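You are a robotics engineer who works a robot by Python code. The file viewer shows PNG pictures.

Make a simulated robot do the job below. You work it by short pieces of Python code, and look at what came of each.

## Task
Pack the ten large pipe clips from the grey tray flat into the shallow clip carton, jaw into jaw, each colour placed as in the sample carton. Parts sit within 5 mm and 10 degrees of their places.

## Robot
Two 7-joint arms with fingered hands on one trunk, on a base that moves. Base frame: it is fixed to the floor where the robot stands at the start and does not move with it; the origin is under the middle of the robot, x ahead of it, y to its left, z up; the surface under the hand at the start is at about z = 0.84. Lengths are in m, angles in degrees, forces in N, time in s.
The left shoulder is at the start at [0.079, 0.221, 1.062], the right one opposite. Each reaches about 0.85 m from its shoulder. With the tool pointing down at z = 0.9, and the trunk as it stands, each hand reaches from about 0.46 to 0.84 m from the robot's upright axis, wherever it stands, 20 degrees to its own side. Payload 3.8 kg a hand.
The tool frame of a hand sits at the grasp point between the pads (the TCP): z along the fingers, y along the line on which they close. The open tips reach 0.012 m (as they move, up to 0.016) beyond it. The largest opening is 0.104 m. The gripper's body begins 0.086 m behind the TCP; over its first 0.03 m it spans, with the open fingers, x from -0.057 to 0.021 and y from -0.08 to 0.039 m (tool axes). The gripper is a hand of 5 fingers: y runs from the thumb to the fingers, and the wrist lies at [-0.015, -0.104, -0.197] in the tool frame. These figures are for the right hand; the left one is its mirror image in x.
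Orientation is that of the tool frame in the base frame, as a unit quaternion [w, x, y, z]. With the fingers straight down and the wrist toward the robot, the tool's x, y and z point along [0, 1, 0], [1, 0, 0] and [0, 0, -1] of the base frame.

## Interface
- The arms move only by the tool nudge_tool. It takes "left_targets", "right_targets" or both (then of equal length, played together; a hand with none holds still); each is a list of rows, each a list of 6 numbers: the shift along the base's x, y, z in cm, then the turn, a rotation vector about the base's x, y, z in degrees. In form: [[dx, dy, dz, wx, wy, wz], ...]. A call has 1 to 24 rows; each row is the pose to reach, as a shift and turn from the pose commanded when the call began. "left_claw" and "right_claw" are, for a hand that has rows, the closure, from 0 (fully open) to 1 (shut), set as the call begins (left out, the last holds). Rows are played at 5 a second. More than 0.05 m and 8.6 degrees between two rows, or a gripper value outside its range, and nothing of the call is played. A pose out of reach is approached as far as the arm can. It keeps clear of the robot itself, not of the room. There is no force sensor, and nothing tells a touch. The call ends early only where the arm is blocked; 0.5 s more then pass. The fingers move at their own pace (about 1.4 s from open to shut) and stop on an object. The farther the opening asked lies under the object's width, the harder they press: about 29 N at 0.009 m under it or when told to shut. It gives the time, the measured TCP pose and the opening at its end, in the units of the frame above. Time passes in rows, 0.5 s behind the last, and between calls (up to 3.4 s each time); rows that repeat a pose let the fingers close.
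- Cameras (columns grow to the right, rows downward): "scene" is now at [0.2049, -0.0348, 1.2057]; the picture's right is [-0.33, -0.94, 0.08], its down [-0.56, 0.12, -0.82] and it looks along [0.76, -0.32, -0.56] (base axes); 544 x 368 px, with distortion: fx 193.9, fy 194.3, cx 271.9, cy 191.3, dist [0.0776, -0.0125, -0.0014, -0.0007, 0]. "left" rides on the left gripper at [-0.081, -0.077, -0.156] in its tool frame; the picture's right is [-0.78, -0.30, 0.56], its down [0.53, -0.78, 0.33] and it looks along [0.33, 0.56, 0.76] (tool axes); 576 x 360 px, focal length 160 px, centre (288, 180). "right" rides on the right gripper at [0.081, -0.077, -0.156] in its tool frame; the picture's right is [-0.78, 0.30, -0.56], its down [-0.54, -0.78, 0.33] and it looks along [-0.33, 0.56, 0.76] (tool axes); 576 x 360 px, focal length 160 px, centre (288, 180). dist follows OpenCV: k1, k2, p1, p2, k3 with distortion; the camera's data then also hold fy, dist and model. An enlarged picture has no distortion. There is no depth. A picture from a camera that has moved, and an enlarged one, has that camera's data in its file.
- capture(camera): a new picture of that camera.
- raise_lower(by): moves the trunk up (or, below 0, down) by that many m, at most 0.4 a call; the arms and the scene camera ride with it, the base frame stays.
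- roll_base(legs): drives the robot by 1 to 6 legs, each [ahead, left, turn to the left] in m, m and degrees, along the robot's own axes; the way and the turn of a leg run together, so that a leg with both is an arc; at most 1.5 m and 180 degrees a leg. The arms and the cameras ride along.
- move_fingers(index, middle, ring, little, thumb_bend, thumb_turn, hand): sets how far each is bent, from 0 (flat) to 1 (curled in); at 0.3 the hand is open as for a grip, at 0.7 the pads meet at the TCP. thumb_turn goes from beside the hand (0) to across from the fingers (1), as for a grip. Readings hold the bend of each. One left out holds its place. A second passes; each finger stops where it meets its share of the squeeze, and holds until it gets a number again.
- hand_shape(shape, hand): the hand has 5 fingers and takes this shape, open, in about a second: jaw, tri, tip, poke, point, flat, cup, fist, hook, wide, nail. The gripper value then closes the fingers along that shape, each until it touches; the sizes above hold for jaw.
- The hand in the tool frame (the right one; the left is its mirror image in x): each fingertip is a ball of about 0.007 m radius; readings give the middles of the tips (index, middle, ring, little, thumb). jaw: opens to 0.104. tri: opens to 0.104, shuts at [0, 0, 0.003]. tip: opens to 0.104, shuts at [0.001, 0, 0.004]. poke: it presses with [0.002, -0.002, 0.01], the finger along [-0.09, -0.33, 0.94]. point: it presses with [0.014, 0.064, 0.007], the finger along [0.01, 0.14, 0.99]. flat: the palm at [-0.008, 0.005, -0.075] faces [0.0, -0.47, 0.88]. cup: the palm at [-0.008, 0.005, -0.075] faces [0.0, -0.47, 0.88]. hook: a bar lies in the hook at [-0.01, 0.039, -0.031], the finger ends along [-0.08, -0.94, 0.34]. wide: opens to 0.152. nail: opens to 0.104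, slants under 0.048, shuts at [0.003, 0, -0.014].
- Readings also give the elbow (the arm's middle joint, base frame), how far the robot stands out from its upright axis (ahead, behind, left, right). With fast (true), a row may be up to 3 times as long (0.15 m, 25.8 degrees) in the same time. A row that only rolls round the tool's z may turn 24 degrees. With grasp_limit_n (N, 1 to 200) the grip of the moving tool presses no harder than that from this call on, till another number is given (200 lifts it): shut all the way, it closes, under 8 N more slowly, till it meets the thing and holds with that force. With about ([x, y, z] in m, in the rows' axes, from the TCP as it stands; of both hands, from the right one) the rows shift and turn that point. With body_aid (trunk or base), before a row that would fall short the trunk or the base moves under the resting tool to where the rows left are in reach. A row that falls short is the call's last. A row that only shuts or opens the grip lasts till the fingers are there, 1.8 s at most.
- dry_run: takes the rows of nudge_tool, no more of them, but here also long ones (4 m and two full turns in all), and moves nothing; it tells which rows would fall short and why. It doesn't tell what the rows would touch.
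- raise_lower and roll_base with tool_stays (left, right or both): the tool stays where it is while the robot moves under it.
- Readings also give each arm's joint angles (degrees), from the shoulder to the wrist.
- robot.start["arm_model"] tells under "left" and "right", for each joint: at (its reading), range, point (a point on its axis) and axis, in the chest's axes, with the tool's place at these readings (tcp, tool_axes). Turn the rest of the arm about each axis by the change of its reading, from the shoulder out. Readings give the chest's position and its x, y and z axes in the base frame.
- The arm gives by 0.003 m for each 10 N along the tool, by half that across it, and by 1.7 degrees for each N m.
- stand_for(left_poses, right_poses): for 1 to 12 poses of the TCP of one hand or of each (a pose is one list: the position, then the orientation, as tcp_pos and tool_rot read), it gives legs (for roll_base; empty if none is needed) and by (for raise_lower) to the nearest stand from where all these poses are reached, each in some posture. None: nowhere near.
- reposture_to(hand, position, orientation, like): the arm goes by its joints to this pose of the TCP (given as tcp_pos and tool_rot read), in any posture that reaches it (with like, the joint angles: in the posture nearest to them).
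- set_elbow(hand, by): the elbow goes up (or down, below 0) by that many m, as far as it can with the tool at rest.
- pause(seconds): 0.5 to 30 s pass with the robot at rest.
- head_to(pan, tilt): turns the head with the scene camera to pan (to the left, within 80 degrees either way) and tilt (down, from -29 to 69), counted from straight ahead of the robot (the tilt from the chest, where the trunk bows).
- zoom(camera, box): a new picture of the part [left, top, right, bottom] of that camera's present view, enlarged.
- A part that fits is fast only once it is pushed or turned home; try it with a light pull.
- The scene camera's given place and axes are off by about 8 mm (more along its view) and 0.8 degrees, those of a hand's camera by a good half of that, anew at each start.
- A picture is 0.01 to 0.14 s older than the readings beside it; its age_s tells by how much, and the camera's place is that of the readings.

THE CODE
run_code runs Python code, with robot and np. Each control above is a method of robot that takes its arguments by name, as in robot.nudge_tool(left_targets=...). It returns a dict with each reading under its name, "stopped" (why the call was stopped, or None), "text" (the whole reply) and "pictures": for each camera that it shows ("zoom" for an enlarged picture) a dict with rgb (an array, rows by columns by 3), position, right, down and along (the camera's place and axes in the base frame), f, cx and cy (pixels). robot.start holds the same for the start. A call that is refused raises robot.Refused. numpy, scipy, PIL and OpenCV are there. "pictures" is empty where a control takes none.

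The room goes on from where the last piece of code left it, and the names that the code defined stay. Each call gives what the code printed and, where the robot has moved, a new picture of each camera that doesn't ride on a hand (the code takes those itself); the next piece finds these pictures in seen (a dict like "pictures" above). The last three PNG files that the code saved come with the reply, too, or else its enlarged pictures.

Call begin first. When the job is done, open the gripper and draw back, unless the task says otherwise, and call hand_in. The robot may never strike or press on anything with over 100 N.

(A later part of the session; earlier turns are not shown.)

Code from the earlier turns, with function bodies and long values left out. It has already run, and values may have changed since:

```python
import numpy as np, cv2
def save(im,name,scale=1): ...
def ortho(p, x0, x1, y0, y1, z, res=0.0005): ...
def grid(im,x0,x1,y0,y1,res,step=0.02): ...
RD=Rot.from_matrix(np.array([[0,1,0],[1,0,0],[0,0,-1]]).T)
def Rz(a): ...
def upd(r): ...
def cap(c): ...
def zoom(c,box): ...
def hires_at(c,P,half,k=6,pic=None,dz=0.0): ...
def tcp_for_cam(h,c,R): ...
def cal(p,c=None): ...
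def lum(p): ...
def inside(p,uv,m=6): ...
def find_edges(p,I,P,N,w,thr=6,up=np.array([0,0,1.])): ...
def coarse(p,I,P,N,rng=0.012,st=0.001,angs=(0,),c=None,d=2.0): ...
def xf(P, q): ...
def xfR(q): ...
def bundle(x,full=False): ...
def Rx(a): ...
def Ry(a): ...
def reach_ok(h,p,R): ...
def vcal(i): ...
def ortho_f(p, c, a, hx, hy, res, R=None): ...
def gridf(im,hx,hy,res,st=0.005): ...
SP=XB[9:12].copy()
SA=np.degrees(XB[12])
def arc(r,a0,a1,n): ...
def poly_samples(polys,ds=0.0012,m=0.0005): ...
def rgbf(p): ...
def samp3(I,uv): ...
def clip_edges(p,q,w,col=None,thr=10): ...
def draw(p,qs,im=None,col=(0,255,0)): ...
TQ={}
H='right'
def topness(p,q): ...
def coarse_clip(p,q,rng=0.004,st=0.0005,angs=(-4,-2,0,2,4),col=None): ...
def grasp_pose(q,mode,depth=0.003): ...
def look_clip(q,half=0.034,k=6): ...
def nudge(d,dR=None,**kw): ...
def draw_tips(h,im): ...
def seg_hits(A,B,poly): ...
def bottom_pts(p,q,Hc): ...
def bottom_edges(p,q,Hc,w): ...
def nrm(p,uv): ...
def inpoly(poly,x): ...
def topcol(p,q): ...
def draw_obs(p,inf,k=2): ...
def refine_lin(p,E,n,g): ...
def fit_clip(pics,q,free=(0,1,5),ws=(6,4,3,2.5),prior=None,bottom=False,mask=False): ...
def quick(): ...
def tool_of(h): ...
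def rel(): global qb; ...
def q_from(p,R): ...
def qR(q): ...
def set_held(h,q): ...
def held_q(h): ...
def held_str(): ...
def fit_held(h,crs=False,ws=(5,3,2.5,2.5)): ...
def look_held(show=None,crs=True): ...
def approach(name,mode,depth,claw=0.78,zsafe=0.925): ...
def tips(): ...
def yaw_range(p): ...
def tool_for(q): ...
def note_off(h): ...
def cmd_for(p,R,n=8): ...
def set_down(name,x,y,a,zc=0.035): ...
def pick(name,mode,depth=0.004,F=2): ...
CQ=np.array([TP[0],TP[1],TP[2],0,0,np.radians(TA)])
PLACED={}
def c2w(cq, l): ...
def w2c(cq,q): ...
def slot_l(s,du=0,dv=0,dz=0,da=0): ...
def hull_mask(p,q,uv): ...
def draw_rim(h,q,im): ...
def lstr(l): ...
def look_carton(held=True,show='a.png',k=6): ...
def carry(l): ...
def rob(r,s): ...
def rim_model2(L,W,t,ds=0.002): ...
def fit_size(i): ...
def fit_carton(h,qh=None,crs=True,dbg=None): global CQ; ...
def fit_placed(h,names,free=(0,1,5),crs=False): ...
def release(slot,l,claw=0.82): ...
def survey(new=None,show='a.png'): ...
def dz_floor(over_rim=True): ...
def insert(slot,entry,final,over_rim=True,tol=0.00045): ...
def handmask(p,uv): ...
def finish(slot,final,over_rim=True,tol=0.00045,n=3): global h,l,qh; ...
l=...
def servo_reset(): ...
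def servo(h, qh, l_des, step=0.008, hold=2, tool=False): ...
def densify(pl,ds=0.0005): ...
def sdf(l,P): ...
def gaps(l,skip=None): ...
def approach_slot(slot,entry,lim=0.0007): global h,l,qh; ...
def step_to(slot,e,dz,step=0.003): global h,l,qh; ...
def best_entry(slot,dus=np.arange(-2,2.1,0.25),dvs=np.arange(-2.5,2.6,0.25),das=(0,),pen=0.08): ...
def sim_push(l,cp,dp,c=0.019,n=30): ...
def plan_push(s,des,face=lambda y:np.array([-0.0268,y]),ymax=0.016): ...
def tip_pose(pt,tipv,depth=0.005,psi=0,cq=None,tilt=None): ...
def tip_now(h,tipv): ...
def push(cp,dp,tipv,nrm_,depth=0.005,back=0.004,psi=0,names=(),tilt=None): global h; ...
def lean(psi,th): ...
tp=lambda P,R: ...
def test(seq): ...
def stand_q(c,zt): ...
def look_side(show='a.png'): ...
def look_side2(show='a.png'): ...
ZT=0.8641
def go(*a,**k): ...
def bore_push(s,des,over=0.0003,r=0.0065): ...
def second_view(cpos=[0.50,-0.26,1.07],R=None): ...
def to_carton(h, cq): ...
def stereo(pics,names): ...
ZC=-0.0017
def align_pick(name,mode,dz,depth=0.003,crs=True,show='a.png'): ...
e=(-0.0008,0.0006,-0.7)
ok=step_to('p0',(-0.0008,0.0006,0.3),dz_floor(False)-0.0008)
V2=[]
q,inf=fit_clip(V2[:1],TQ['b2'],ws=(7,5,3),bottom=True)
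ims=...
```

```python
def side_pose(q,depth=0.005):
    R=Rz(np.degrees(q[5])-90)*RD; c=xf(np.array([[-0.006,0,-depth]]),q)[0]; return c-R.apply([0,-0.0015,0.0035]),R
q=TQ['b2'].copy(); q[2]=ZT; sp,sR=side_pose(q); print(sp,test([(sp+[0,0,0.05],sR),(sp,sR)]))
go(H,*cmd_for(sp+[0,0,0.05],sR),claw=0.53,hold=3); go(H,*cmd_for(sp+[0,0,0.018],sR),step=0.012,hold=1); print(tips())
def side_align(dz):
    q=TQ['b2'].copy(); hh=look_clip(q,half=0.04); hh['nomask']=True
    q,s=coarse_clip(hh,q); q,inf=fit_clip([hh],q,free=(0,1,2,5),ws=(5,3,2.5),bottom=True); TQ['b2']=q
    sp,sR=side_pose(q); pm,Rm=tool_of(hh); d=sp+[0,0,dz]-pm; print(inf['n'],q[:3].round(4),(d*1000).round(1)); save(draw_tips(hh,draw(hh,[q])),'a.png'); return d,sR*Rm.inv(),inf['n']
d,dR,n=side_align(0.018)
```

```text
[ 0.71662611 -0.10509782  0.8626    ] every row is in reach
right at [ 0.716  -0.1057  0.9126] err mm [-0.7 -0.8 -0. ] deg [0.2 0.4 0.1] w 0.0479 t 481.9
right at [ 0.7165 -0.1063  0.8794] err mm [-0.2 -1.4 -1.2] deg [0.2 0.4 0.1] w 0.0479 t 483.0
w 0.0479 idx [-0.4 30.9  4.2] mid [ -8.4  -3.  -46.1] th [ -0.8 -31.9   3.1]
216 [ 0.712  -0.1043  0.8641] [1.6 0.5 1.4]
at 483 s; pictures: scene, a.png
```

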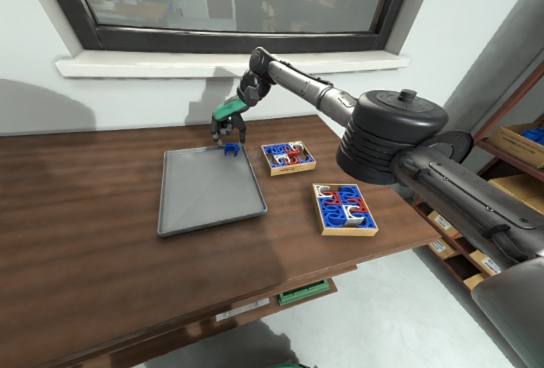

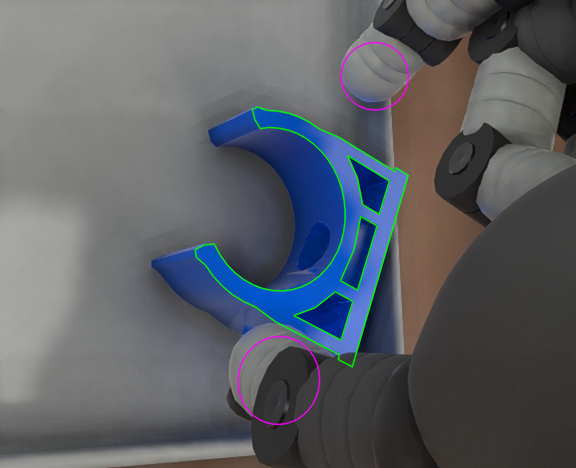

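```python
nudge(d*[0.7,0.7,1]+[0,0,-0.018],dR,step=0.005,hold=1,quiet=True); d,dR,n=side_align(0)
if np.linalg.norm(d)<0.0025:
    nudge([0,0,0],claw=1,hold=6,grasp_limit_n=2,quiet=True); print(tips())
    nudge([-0.002,0,0.003],step=0.002,quiet=True); nudge([-0.06,0.03,0],step=0.008,quiet=True); print(tips())
    nudge([0,0,-0.0025],step=0.002,quiet=True); nudge([0,0,0],claw=0.5,hold=4,quiet=True); nudge([0,0,0.03],step=0.008,quiet=True)
    TQ['b2'][:2]+=[-0.062,0.03]; side_align(0.03); print(np.degrees(TQ['b2'][5]))
```

```text
214 [ 0.711  -0.1042  0.8639] [ 0.  -0.9 -1. ]
w 0.0355 idx [ 1.1 25.7  4.3] mid [ -9.   -3.3 -51.6] th [ -0.1 -27.1   2.9]
w 0.0355 idx [ 1.1 25.7  4.3] mid [ -9.   -3.3 -51.6] th [  0.1 -26.2   2.7]
231 [ 0.6499 -0.0734  0.8631] [ 1.5  2.1 -1.3]
156.40631934787655
at 493 s; pictures: scene, a.png
```

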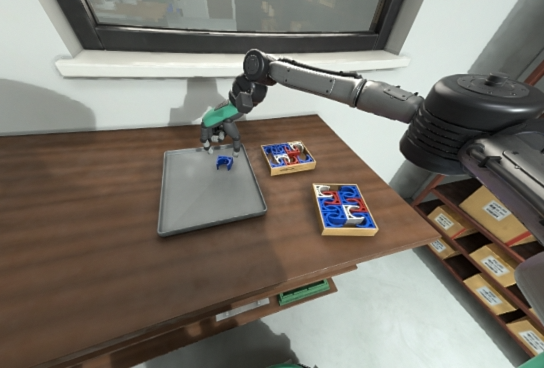

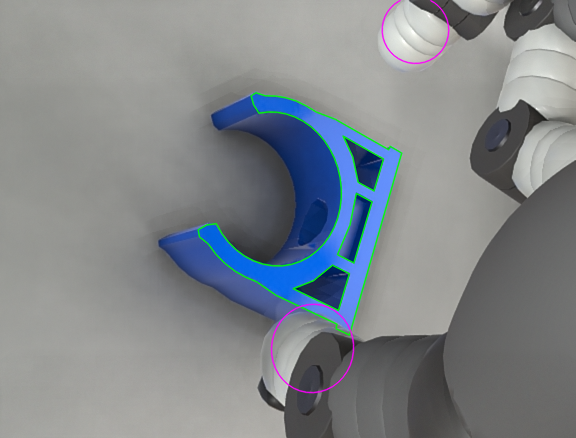

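```python
ok=pick('b2','thumb',depth=0.0037)
if ok:
    e=(0.0,0.0,-0.5); approach_slot('p1',e)
    ok=step_to('p1',e,0.0175) and step_to('p1',e,dz_floor(False)+0.0012); print(ok,tips())
```

```text
b2 n 200 0.23 q [ 0.6513 -0.0726  0.8636] 156.3 d mm [2.  1.3 0.3] dR [-0.5  0.3 -0.1]
b2 n 188 0.22 q [ 0.6499 -0.0725  0.8638] 156.3 d mm [0.3 0.3 0.1] dR [ 0.3 -0.  -0. ]
  before: pinch top in tool mm [ 0.4 -0.4 -0.3]  yaw -90.0 tilt x -0.3 y 0.1
w 0.0079 idx [1.3 8.5 2.6] mid [ -9.3  -3.4 -50.5] th [  0.2 -14.3   2.7]
  held: pinch top in tool mm [-0.1 -0.9 -0.3]  yaw -91.0 tilt x -0.4 y 0.2 n 171 0.18
  held: pinch top in tool mm [-0.2 -0.8  0.1]  yaw -91.4 tilt x -0.1 y 1.0 n 167 0.16
  held: pinch top in tool mm [-0.1 -0.8 -0. ]  yaw -91.5 tilt x -0.2 y 0.9 n 170 0.15
  held: pinch top in tool mm [-0.1 -0.8 -0.1]  yaw -91.5 tilt x -0.2 y 0.8 n 173 0.24
w 0.0079 idx [1.3 8.5 2.6] mid [ -9.3  -3.4 -50.5] th [  0.2 -14.3   2.7]
  held: pinch top in tool mm [ 0.1 -0.7 -0.2]  yaw -90.3 tilt x -0.3 y 1.2 n 178 0.23
  carton [ 0.6398 -0.2644  0.8655] [-5.000e-02  2.000e-02 -9.269e+01] {'n': 353, 'med': 0.08}
  clip in carton: u 20.90 v -27.75 dz 29.26 tilt -0.6 0.0 yaw -91.76
planned gaps {'f1': 2.0, 'f0': 4.5, 'P2': 2.0, 'P1': 2.1, 'p0': 2.8}
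  move mm [ 0.6 -0.3 -5.2] [-0.  -0.6  1.3] off [-0.7 -0.6 -0.2  0.2  0.  -0.1]
  held: pinch top in tool mm [ 0.1 -0.8 -0.2]  yaw -90.3 tilt x -0.4 y 1.2 n 177 0.22
  carton [ 0.6408 -0.2647  0.8651] [-5.00e-02  1.00e-02 -9.26e+01] {'n': 337, 'med': 0.08}
  clip in carton: u 21.51 v -27.11 dz 23.19 tilt -0.0 0.1 yaw -90.51
  gaps {'f1': 1.9, 'f0': 4.2, 'P2': 2.0, 'P1': 2.3, 'p0': 2.5}
  move mm [-0.1 -0.1 -6. ] [-0.1 -0.   0. ] off [-0.6 -0.5 -0.9  0.3  0.1 -0.1]
  held: pinch top in tool mm [ 0.1 -0.7 -0.2]  yaw -90.3 tilt x -0.4 y 1.2 n 179 0.2
  carton [ 0.6406 -0.2642  0.8653] [-2.000e-02  4.000e-02 -9.268e+01] {'n': 335, 'med': 0.08}
  clip in carton: u 22.16 v -27.77 dz 17.62 tilt -0.1 0.1 yaw -90.54
  gaps {'f1': 2.6, 'P2': 1.6, 'P1': 1.4, 'p0': 3.2}
  move mm [ 0.3  0.2 -4. ] [-0.1 -0.   0. ] off [-1.2 -0.9 -0.4  0.4  0.1 -0.1]
  held: pinch top in tool mm [ 0.  -0.7 -0.2]  yaw -90.3 tilt x -0.4 y 1.3 n 166 0.23
  carton [ 0.64   -0.2636  0.8653] [-8.000e-02  4.000e-02 -9.265e+01] {'n': 333, 'med': 0.08}
  clip in carton: u 21.31 v -27.09 dz 13.32 tilt -0.1 0.1 yaw -90.55
  gaps {'f1': 1.9, 'f0': 4.1, 'P2': 1.9, 'P1': 2.4, 'p0': 2.4}
True w 0.0079 idx [1.3 8.5 2.6] mid [ -8.5  -3.3 -51.1] th [ -0.5 -12.5   3.4]
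at 511 s; pictures: scene, a.png
```

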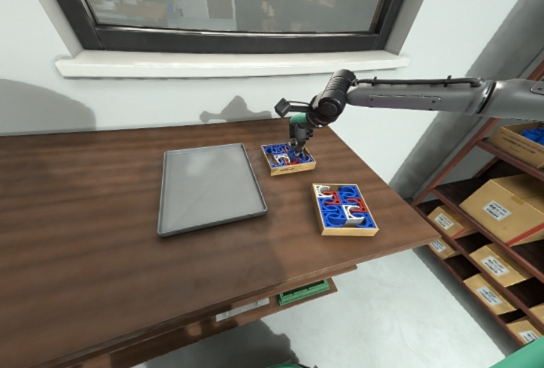

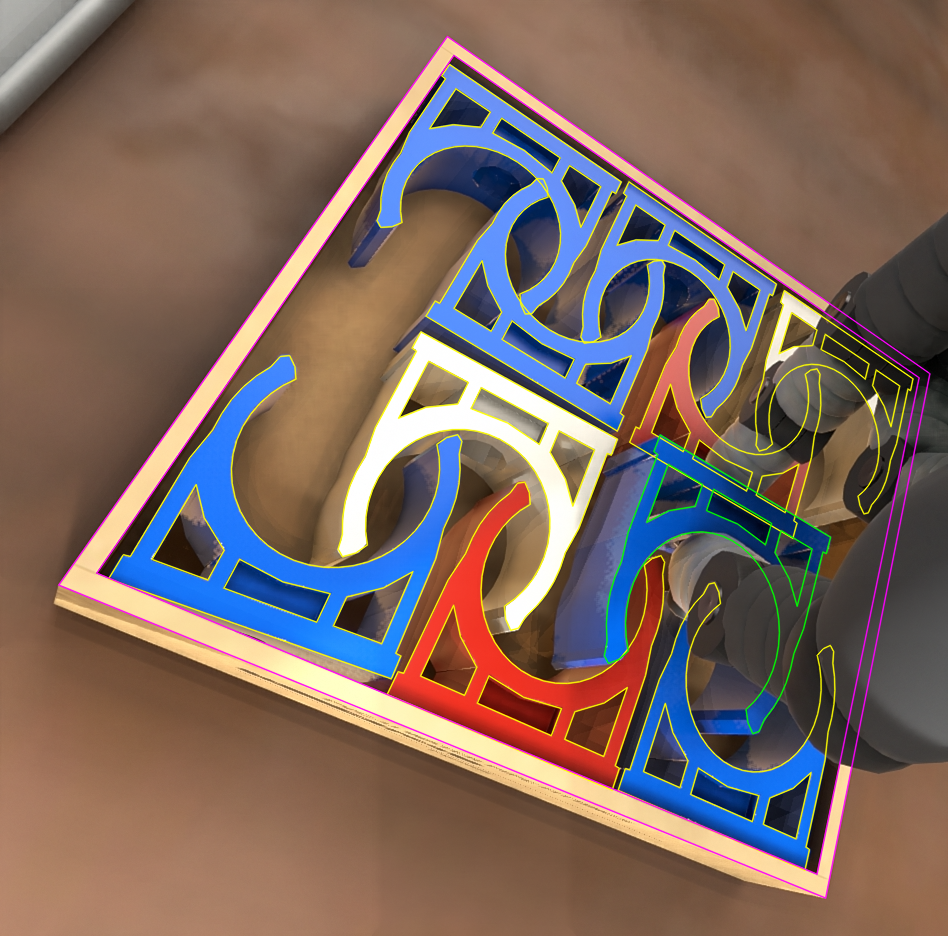

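```python
release('p1',l,claw=0.8); hs=survey('p1'); A=to_carton(hs,CQ)
h2,cq2=second_view(); B=to_carton(h2,cq2); save(h2['rgb'],'b.png',1.3)
o=stereo([A,B],list(PLACED))
```

```text
w 0.0183 idx [ 0.3 17.4  5.1] mid [ -9.7  -2.8 -46.6] th [  0.4 -19.4   2.7]
  carton [ 0.64   -0.2645  0.8652] [ 2.000e-02 -3.000e-02 -9.263e+01] {'n': 488, 'med': 0.06}
  p1 du -0.80 dv 1.24 dz -0.00 tilt -0.0 0.0 da -1.07 207 0.26
  p1 du -0.78 dv 1.29 dz -0.21 tilt -0.5 -0.1 da -1.10 207 0.17
  F0 du -0.61 dv -0.32 dz -0.00 tilt -0.0 -0.0 da 0.24 203 0.31
  F2 du 0.62 dv 0.67 dz 0.00 tilt -0.0 -0.0 da 0.25 209 0.16
  F1 du -0.65 dv 0.92 dz -0.00 tilt 0.0 -0.0 da -0.09 204 0.34
  f1 du 0.29 dv 1.52 dz -0.00 tilt -0.0 0.0 da -0.53 205 0.34
  f0 du -1.34 dv 2.58 dz -0.00 tilt 0.0 -0.0 da -1.01 199 0.28
  P0 du -0.80 dv 0.44 dz 0.00 tilt -0.0 0.0 da 3.14 186 0.35
  P2 du -0.43 dv -0.58 dz -0.00 tilt -0.0 0.0 da -0.43 192 0.34
  P1 du -0.13 dv -0.67 dz -0.00 tilt -0.0 0.0 da -0.39 171 0.42
  p0 du -0.61 dv 1.10 dz 0.00 tilt 0.0 0.0 da 1.25 207 0.16
  p1 du -0.80 dv 1.24 dz 0.00 tilt -0.0 0.0 da -1.07 207 0.26
  carton [ 0.64   -0.2652  0.865 ] [-1.000e-02  1.000e-02 -9.264e+01] {'n': 425, 'med': 0.08}
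  F0 du -0.62 dv -0.31 dz 0.13 tilt -0.3 -0.2 da 0.21 409 0.22
  F2 du 0.57 dv 0.61 dz 0.28 tilt -0.3 0.2 da 0.23 358 0.14
  F1 du -0.65 dv 0.95 dz -0.03 tilt -0.1 0.1 da -0.07 411 0.19
  f1 du 0.27 dv 1.51 dz 0.00 tilt -0.3 0.1 da -0.50 411 0.22
  f0 du -1.36 dv 2.57 dz 0.03 tilt -0.2 -0.1 da -0.96 402 0.2
  P0 du -0.85 dv 0.44 dz 0.04 tilt 0.1 -0.4 da 3.19 387 0.32
  P2 du -0.44 dv -0.57 dz 0.06 tilt -0.0 0.3 da -0.38 366 0.27
  P1 du -0.17 dv -0.64 dz 0.02 tilt -0.3 -0.1 da -0.36 342 0.36
  p0 du -0.63 dv 1.09 dz 0.11 tilt 0.2 -0.1 da 1.22 416 0.15
  p1 du -0.82 dv 1.24 dz 0.26 tilt -0.2 0.3 da -1.02 416 0.25
at 517 s; pictures: scene, a.png, b.png
```

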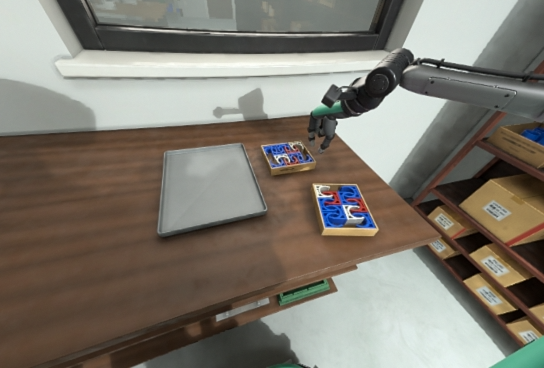

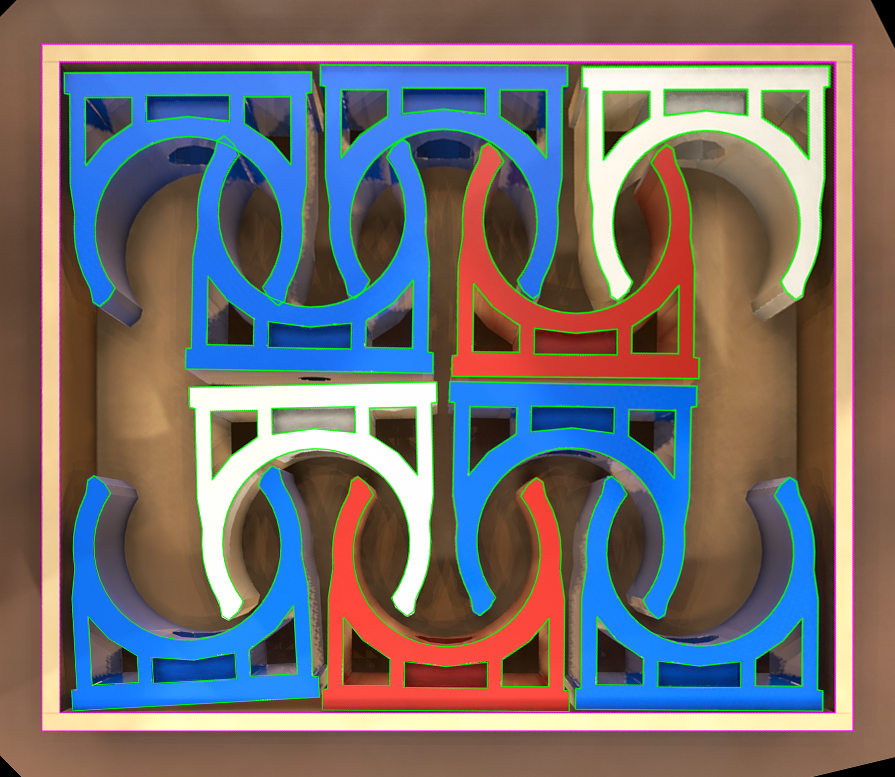

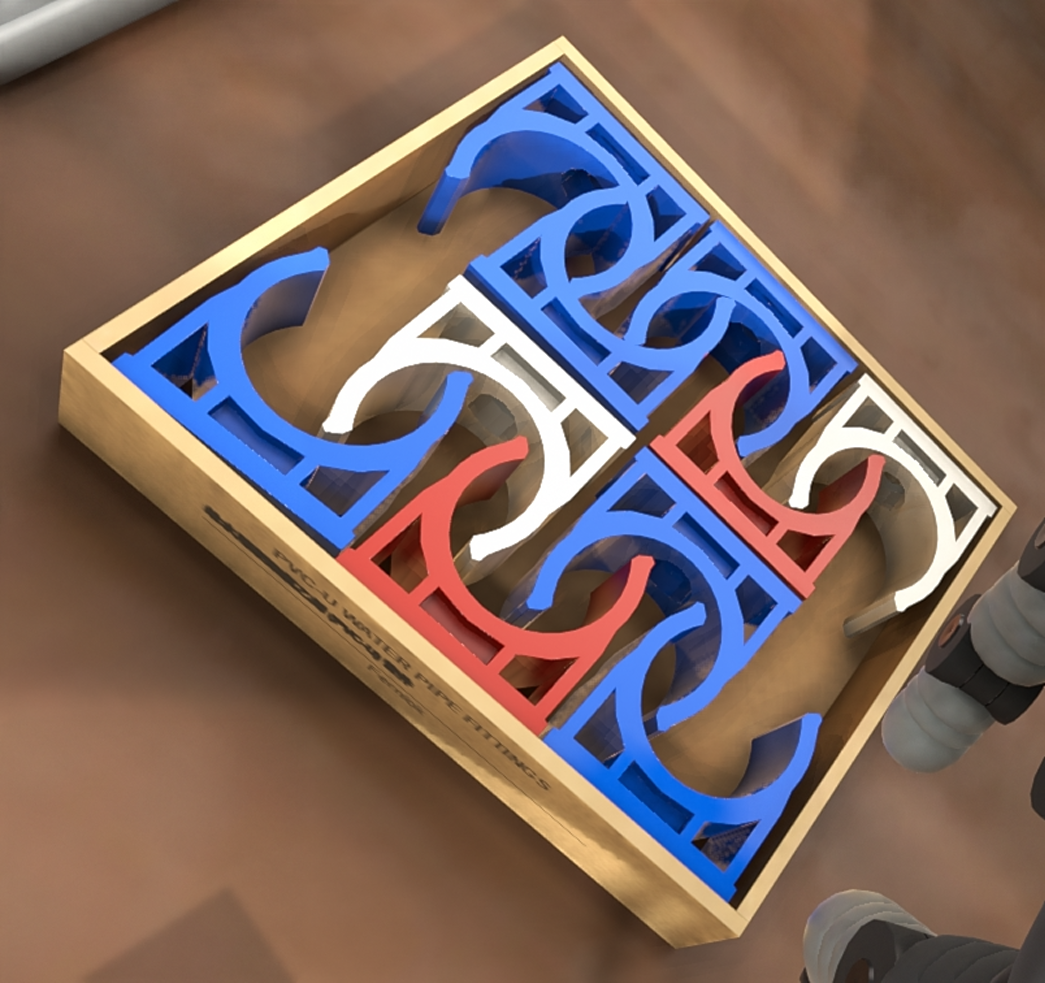

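```python
a=ortho_f(vcal(0),SP+[0,0,-0.0014],SA,0.076,0.066,0.00028); b=ortho_f(hs,A and (CQ[:3]*0+np.array([0.64,-0.2645,0.8635])),-92.63,0.076,0.066,0.00028)
save(np.hstack([a,b]),'a.png')
nudge([0,0,0.08],step=0.02,quiet=True,grasp_limit_n=200)
upd(robot.hand_shape(shape='jaw',hand=H))
go(H,[0.48,-0.40,1.08],RD,claw=0,hold=4)
upd(robot.pause(seconds=3))
p=cal(cap(H),H); keep=CQ.copy()
hf=cal(hires_at(H,[0.64,-0.265,0.864],0.08,pic=p)); hf['nomask']=True; fit_carton(hf); print('carton',CQ[:3].round(4),np.degrees(CQ[5]).round(1))
for s in o: PLACED[s]=o[s].copy(); PLACED[s][2]=ZC; PLACED[s][3:5]=0
fit_placed(hf,list(PLACED))
hsamp=cal(hires_at(H,SP,0.09,pic=p)); hsamp['nomask']=True; CQ=np.array([*SP,0,0,np.radians(SA)]); fit_carton(hsamp); print('sample',CQ[:3].round(4),np.degrees(CQ[5]).round(1),'was',SP.round(4),round(SA,1))
save(zoom('scene',[150,120,390,250])['rgb'],'b.png',2)
```

```text
right at [ 0.4805 -0.3996  1.0808] err mm [0.5 0.4 0.8] deg [ 0.2 -0.1  0.2] w 0.097 t 520.6
carton [ 0.6397 -0.2628  0.866 ] -92.5
  F0 du -0.64 dv -0.25 dz 0.00 tilt -0.0 0.0 da 0.24 203 0.09
  F2 du 0.55 dv 0.70 dz 0.00 tilt -0.0 0.0 da 0.19 206 0.08
  F1 du -0.68 dv 0.93 dz -0.00 tilt 0.0 0.0 da -0.16 172 0.12
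  f1 du 0.25 dv 1.53 dz -0.00 tilt 0.0 -0.0 da -0.46 186 0.11
  f0 du -1.41 dv 2.63 dz -0.00 tilt -0.0 0.0 da -0.88 202 0.11
  P0 du -0.86 dv 0.50 dz 0.00 tilt 0.0 -0.0 da 3.21 190 0.11
  P2 du -0.49 dv -0.44 dz 0.00 tilt 0.0 -0.0 da -0.31 182 0.13
  P1 du -0.19 dv -0.49 dz 0.00 tilt -0.0 0.0 da -0.34 173 0.14
  p0 du -0.66 dv 1.22 dz 0.00 tilt 0.0 -0.0 da 1.21 207 0.16
  p1 du -0.84 dv 1.41 dz 0.00 tilt 0.0 -0.0 da -1.13 207 0.11
sample [ 0.4172 -0.3106  0.866 ] -17.6 was [ 0.4173 -0.3117  0.866 ] -17.7
at 529 s; pictures: scene, a.png, b.png
```

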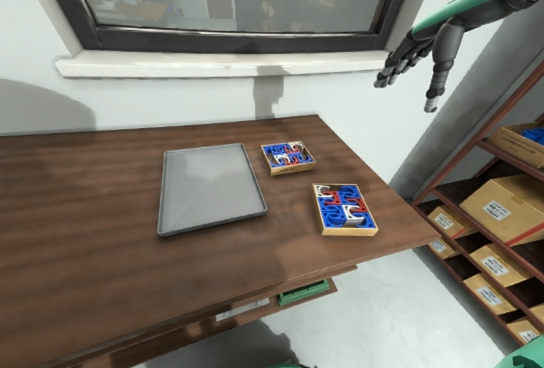

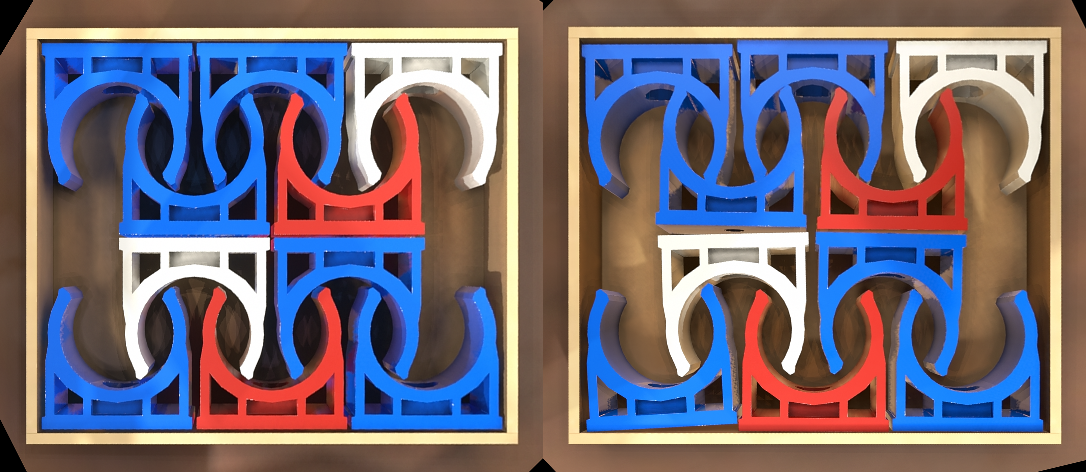

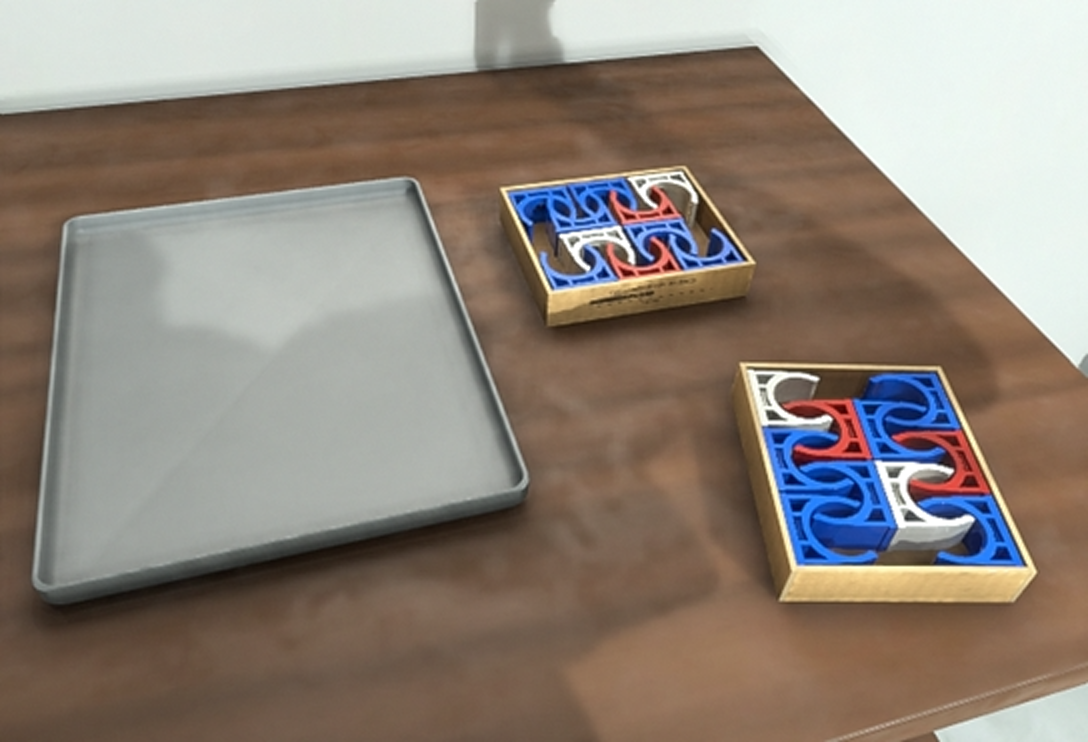

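Request:
hand_in()

```text
Handed in.
```

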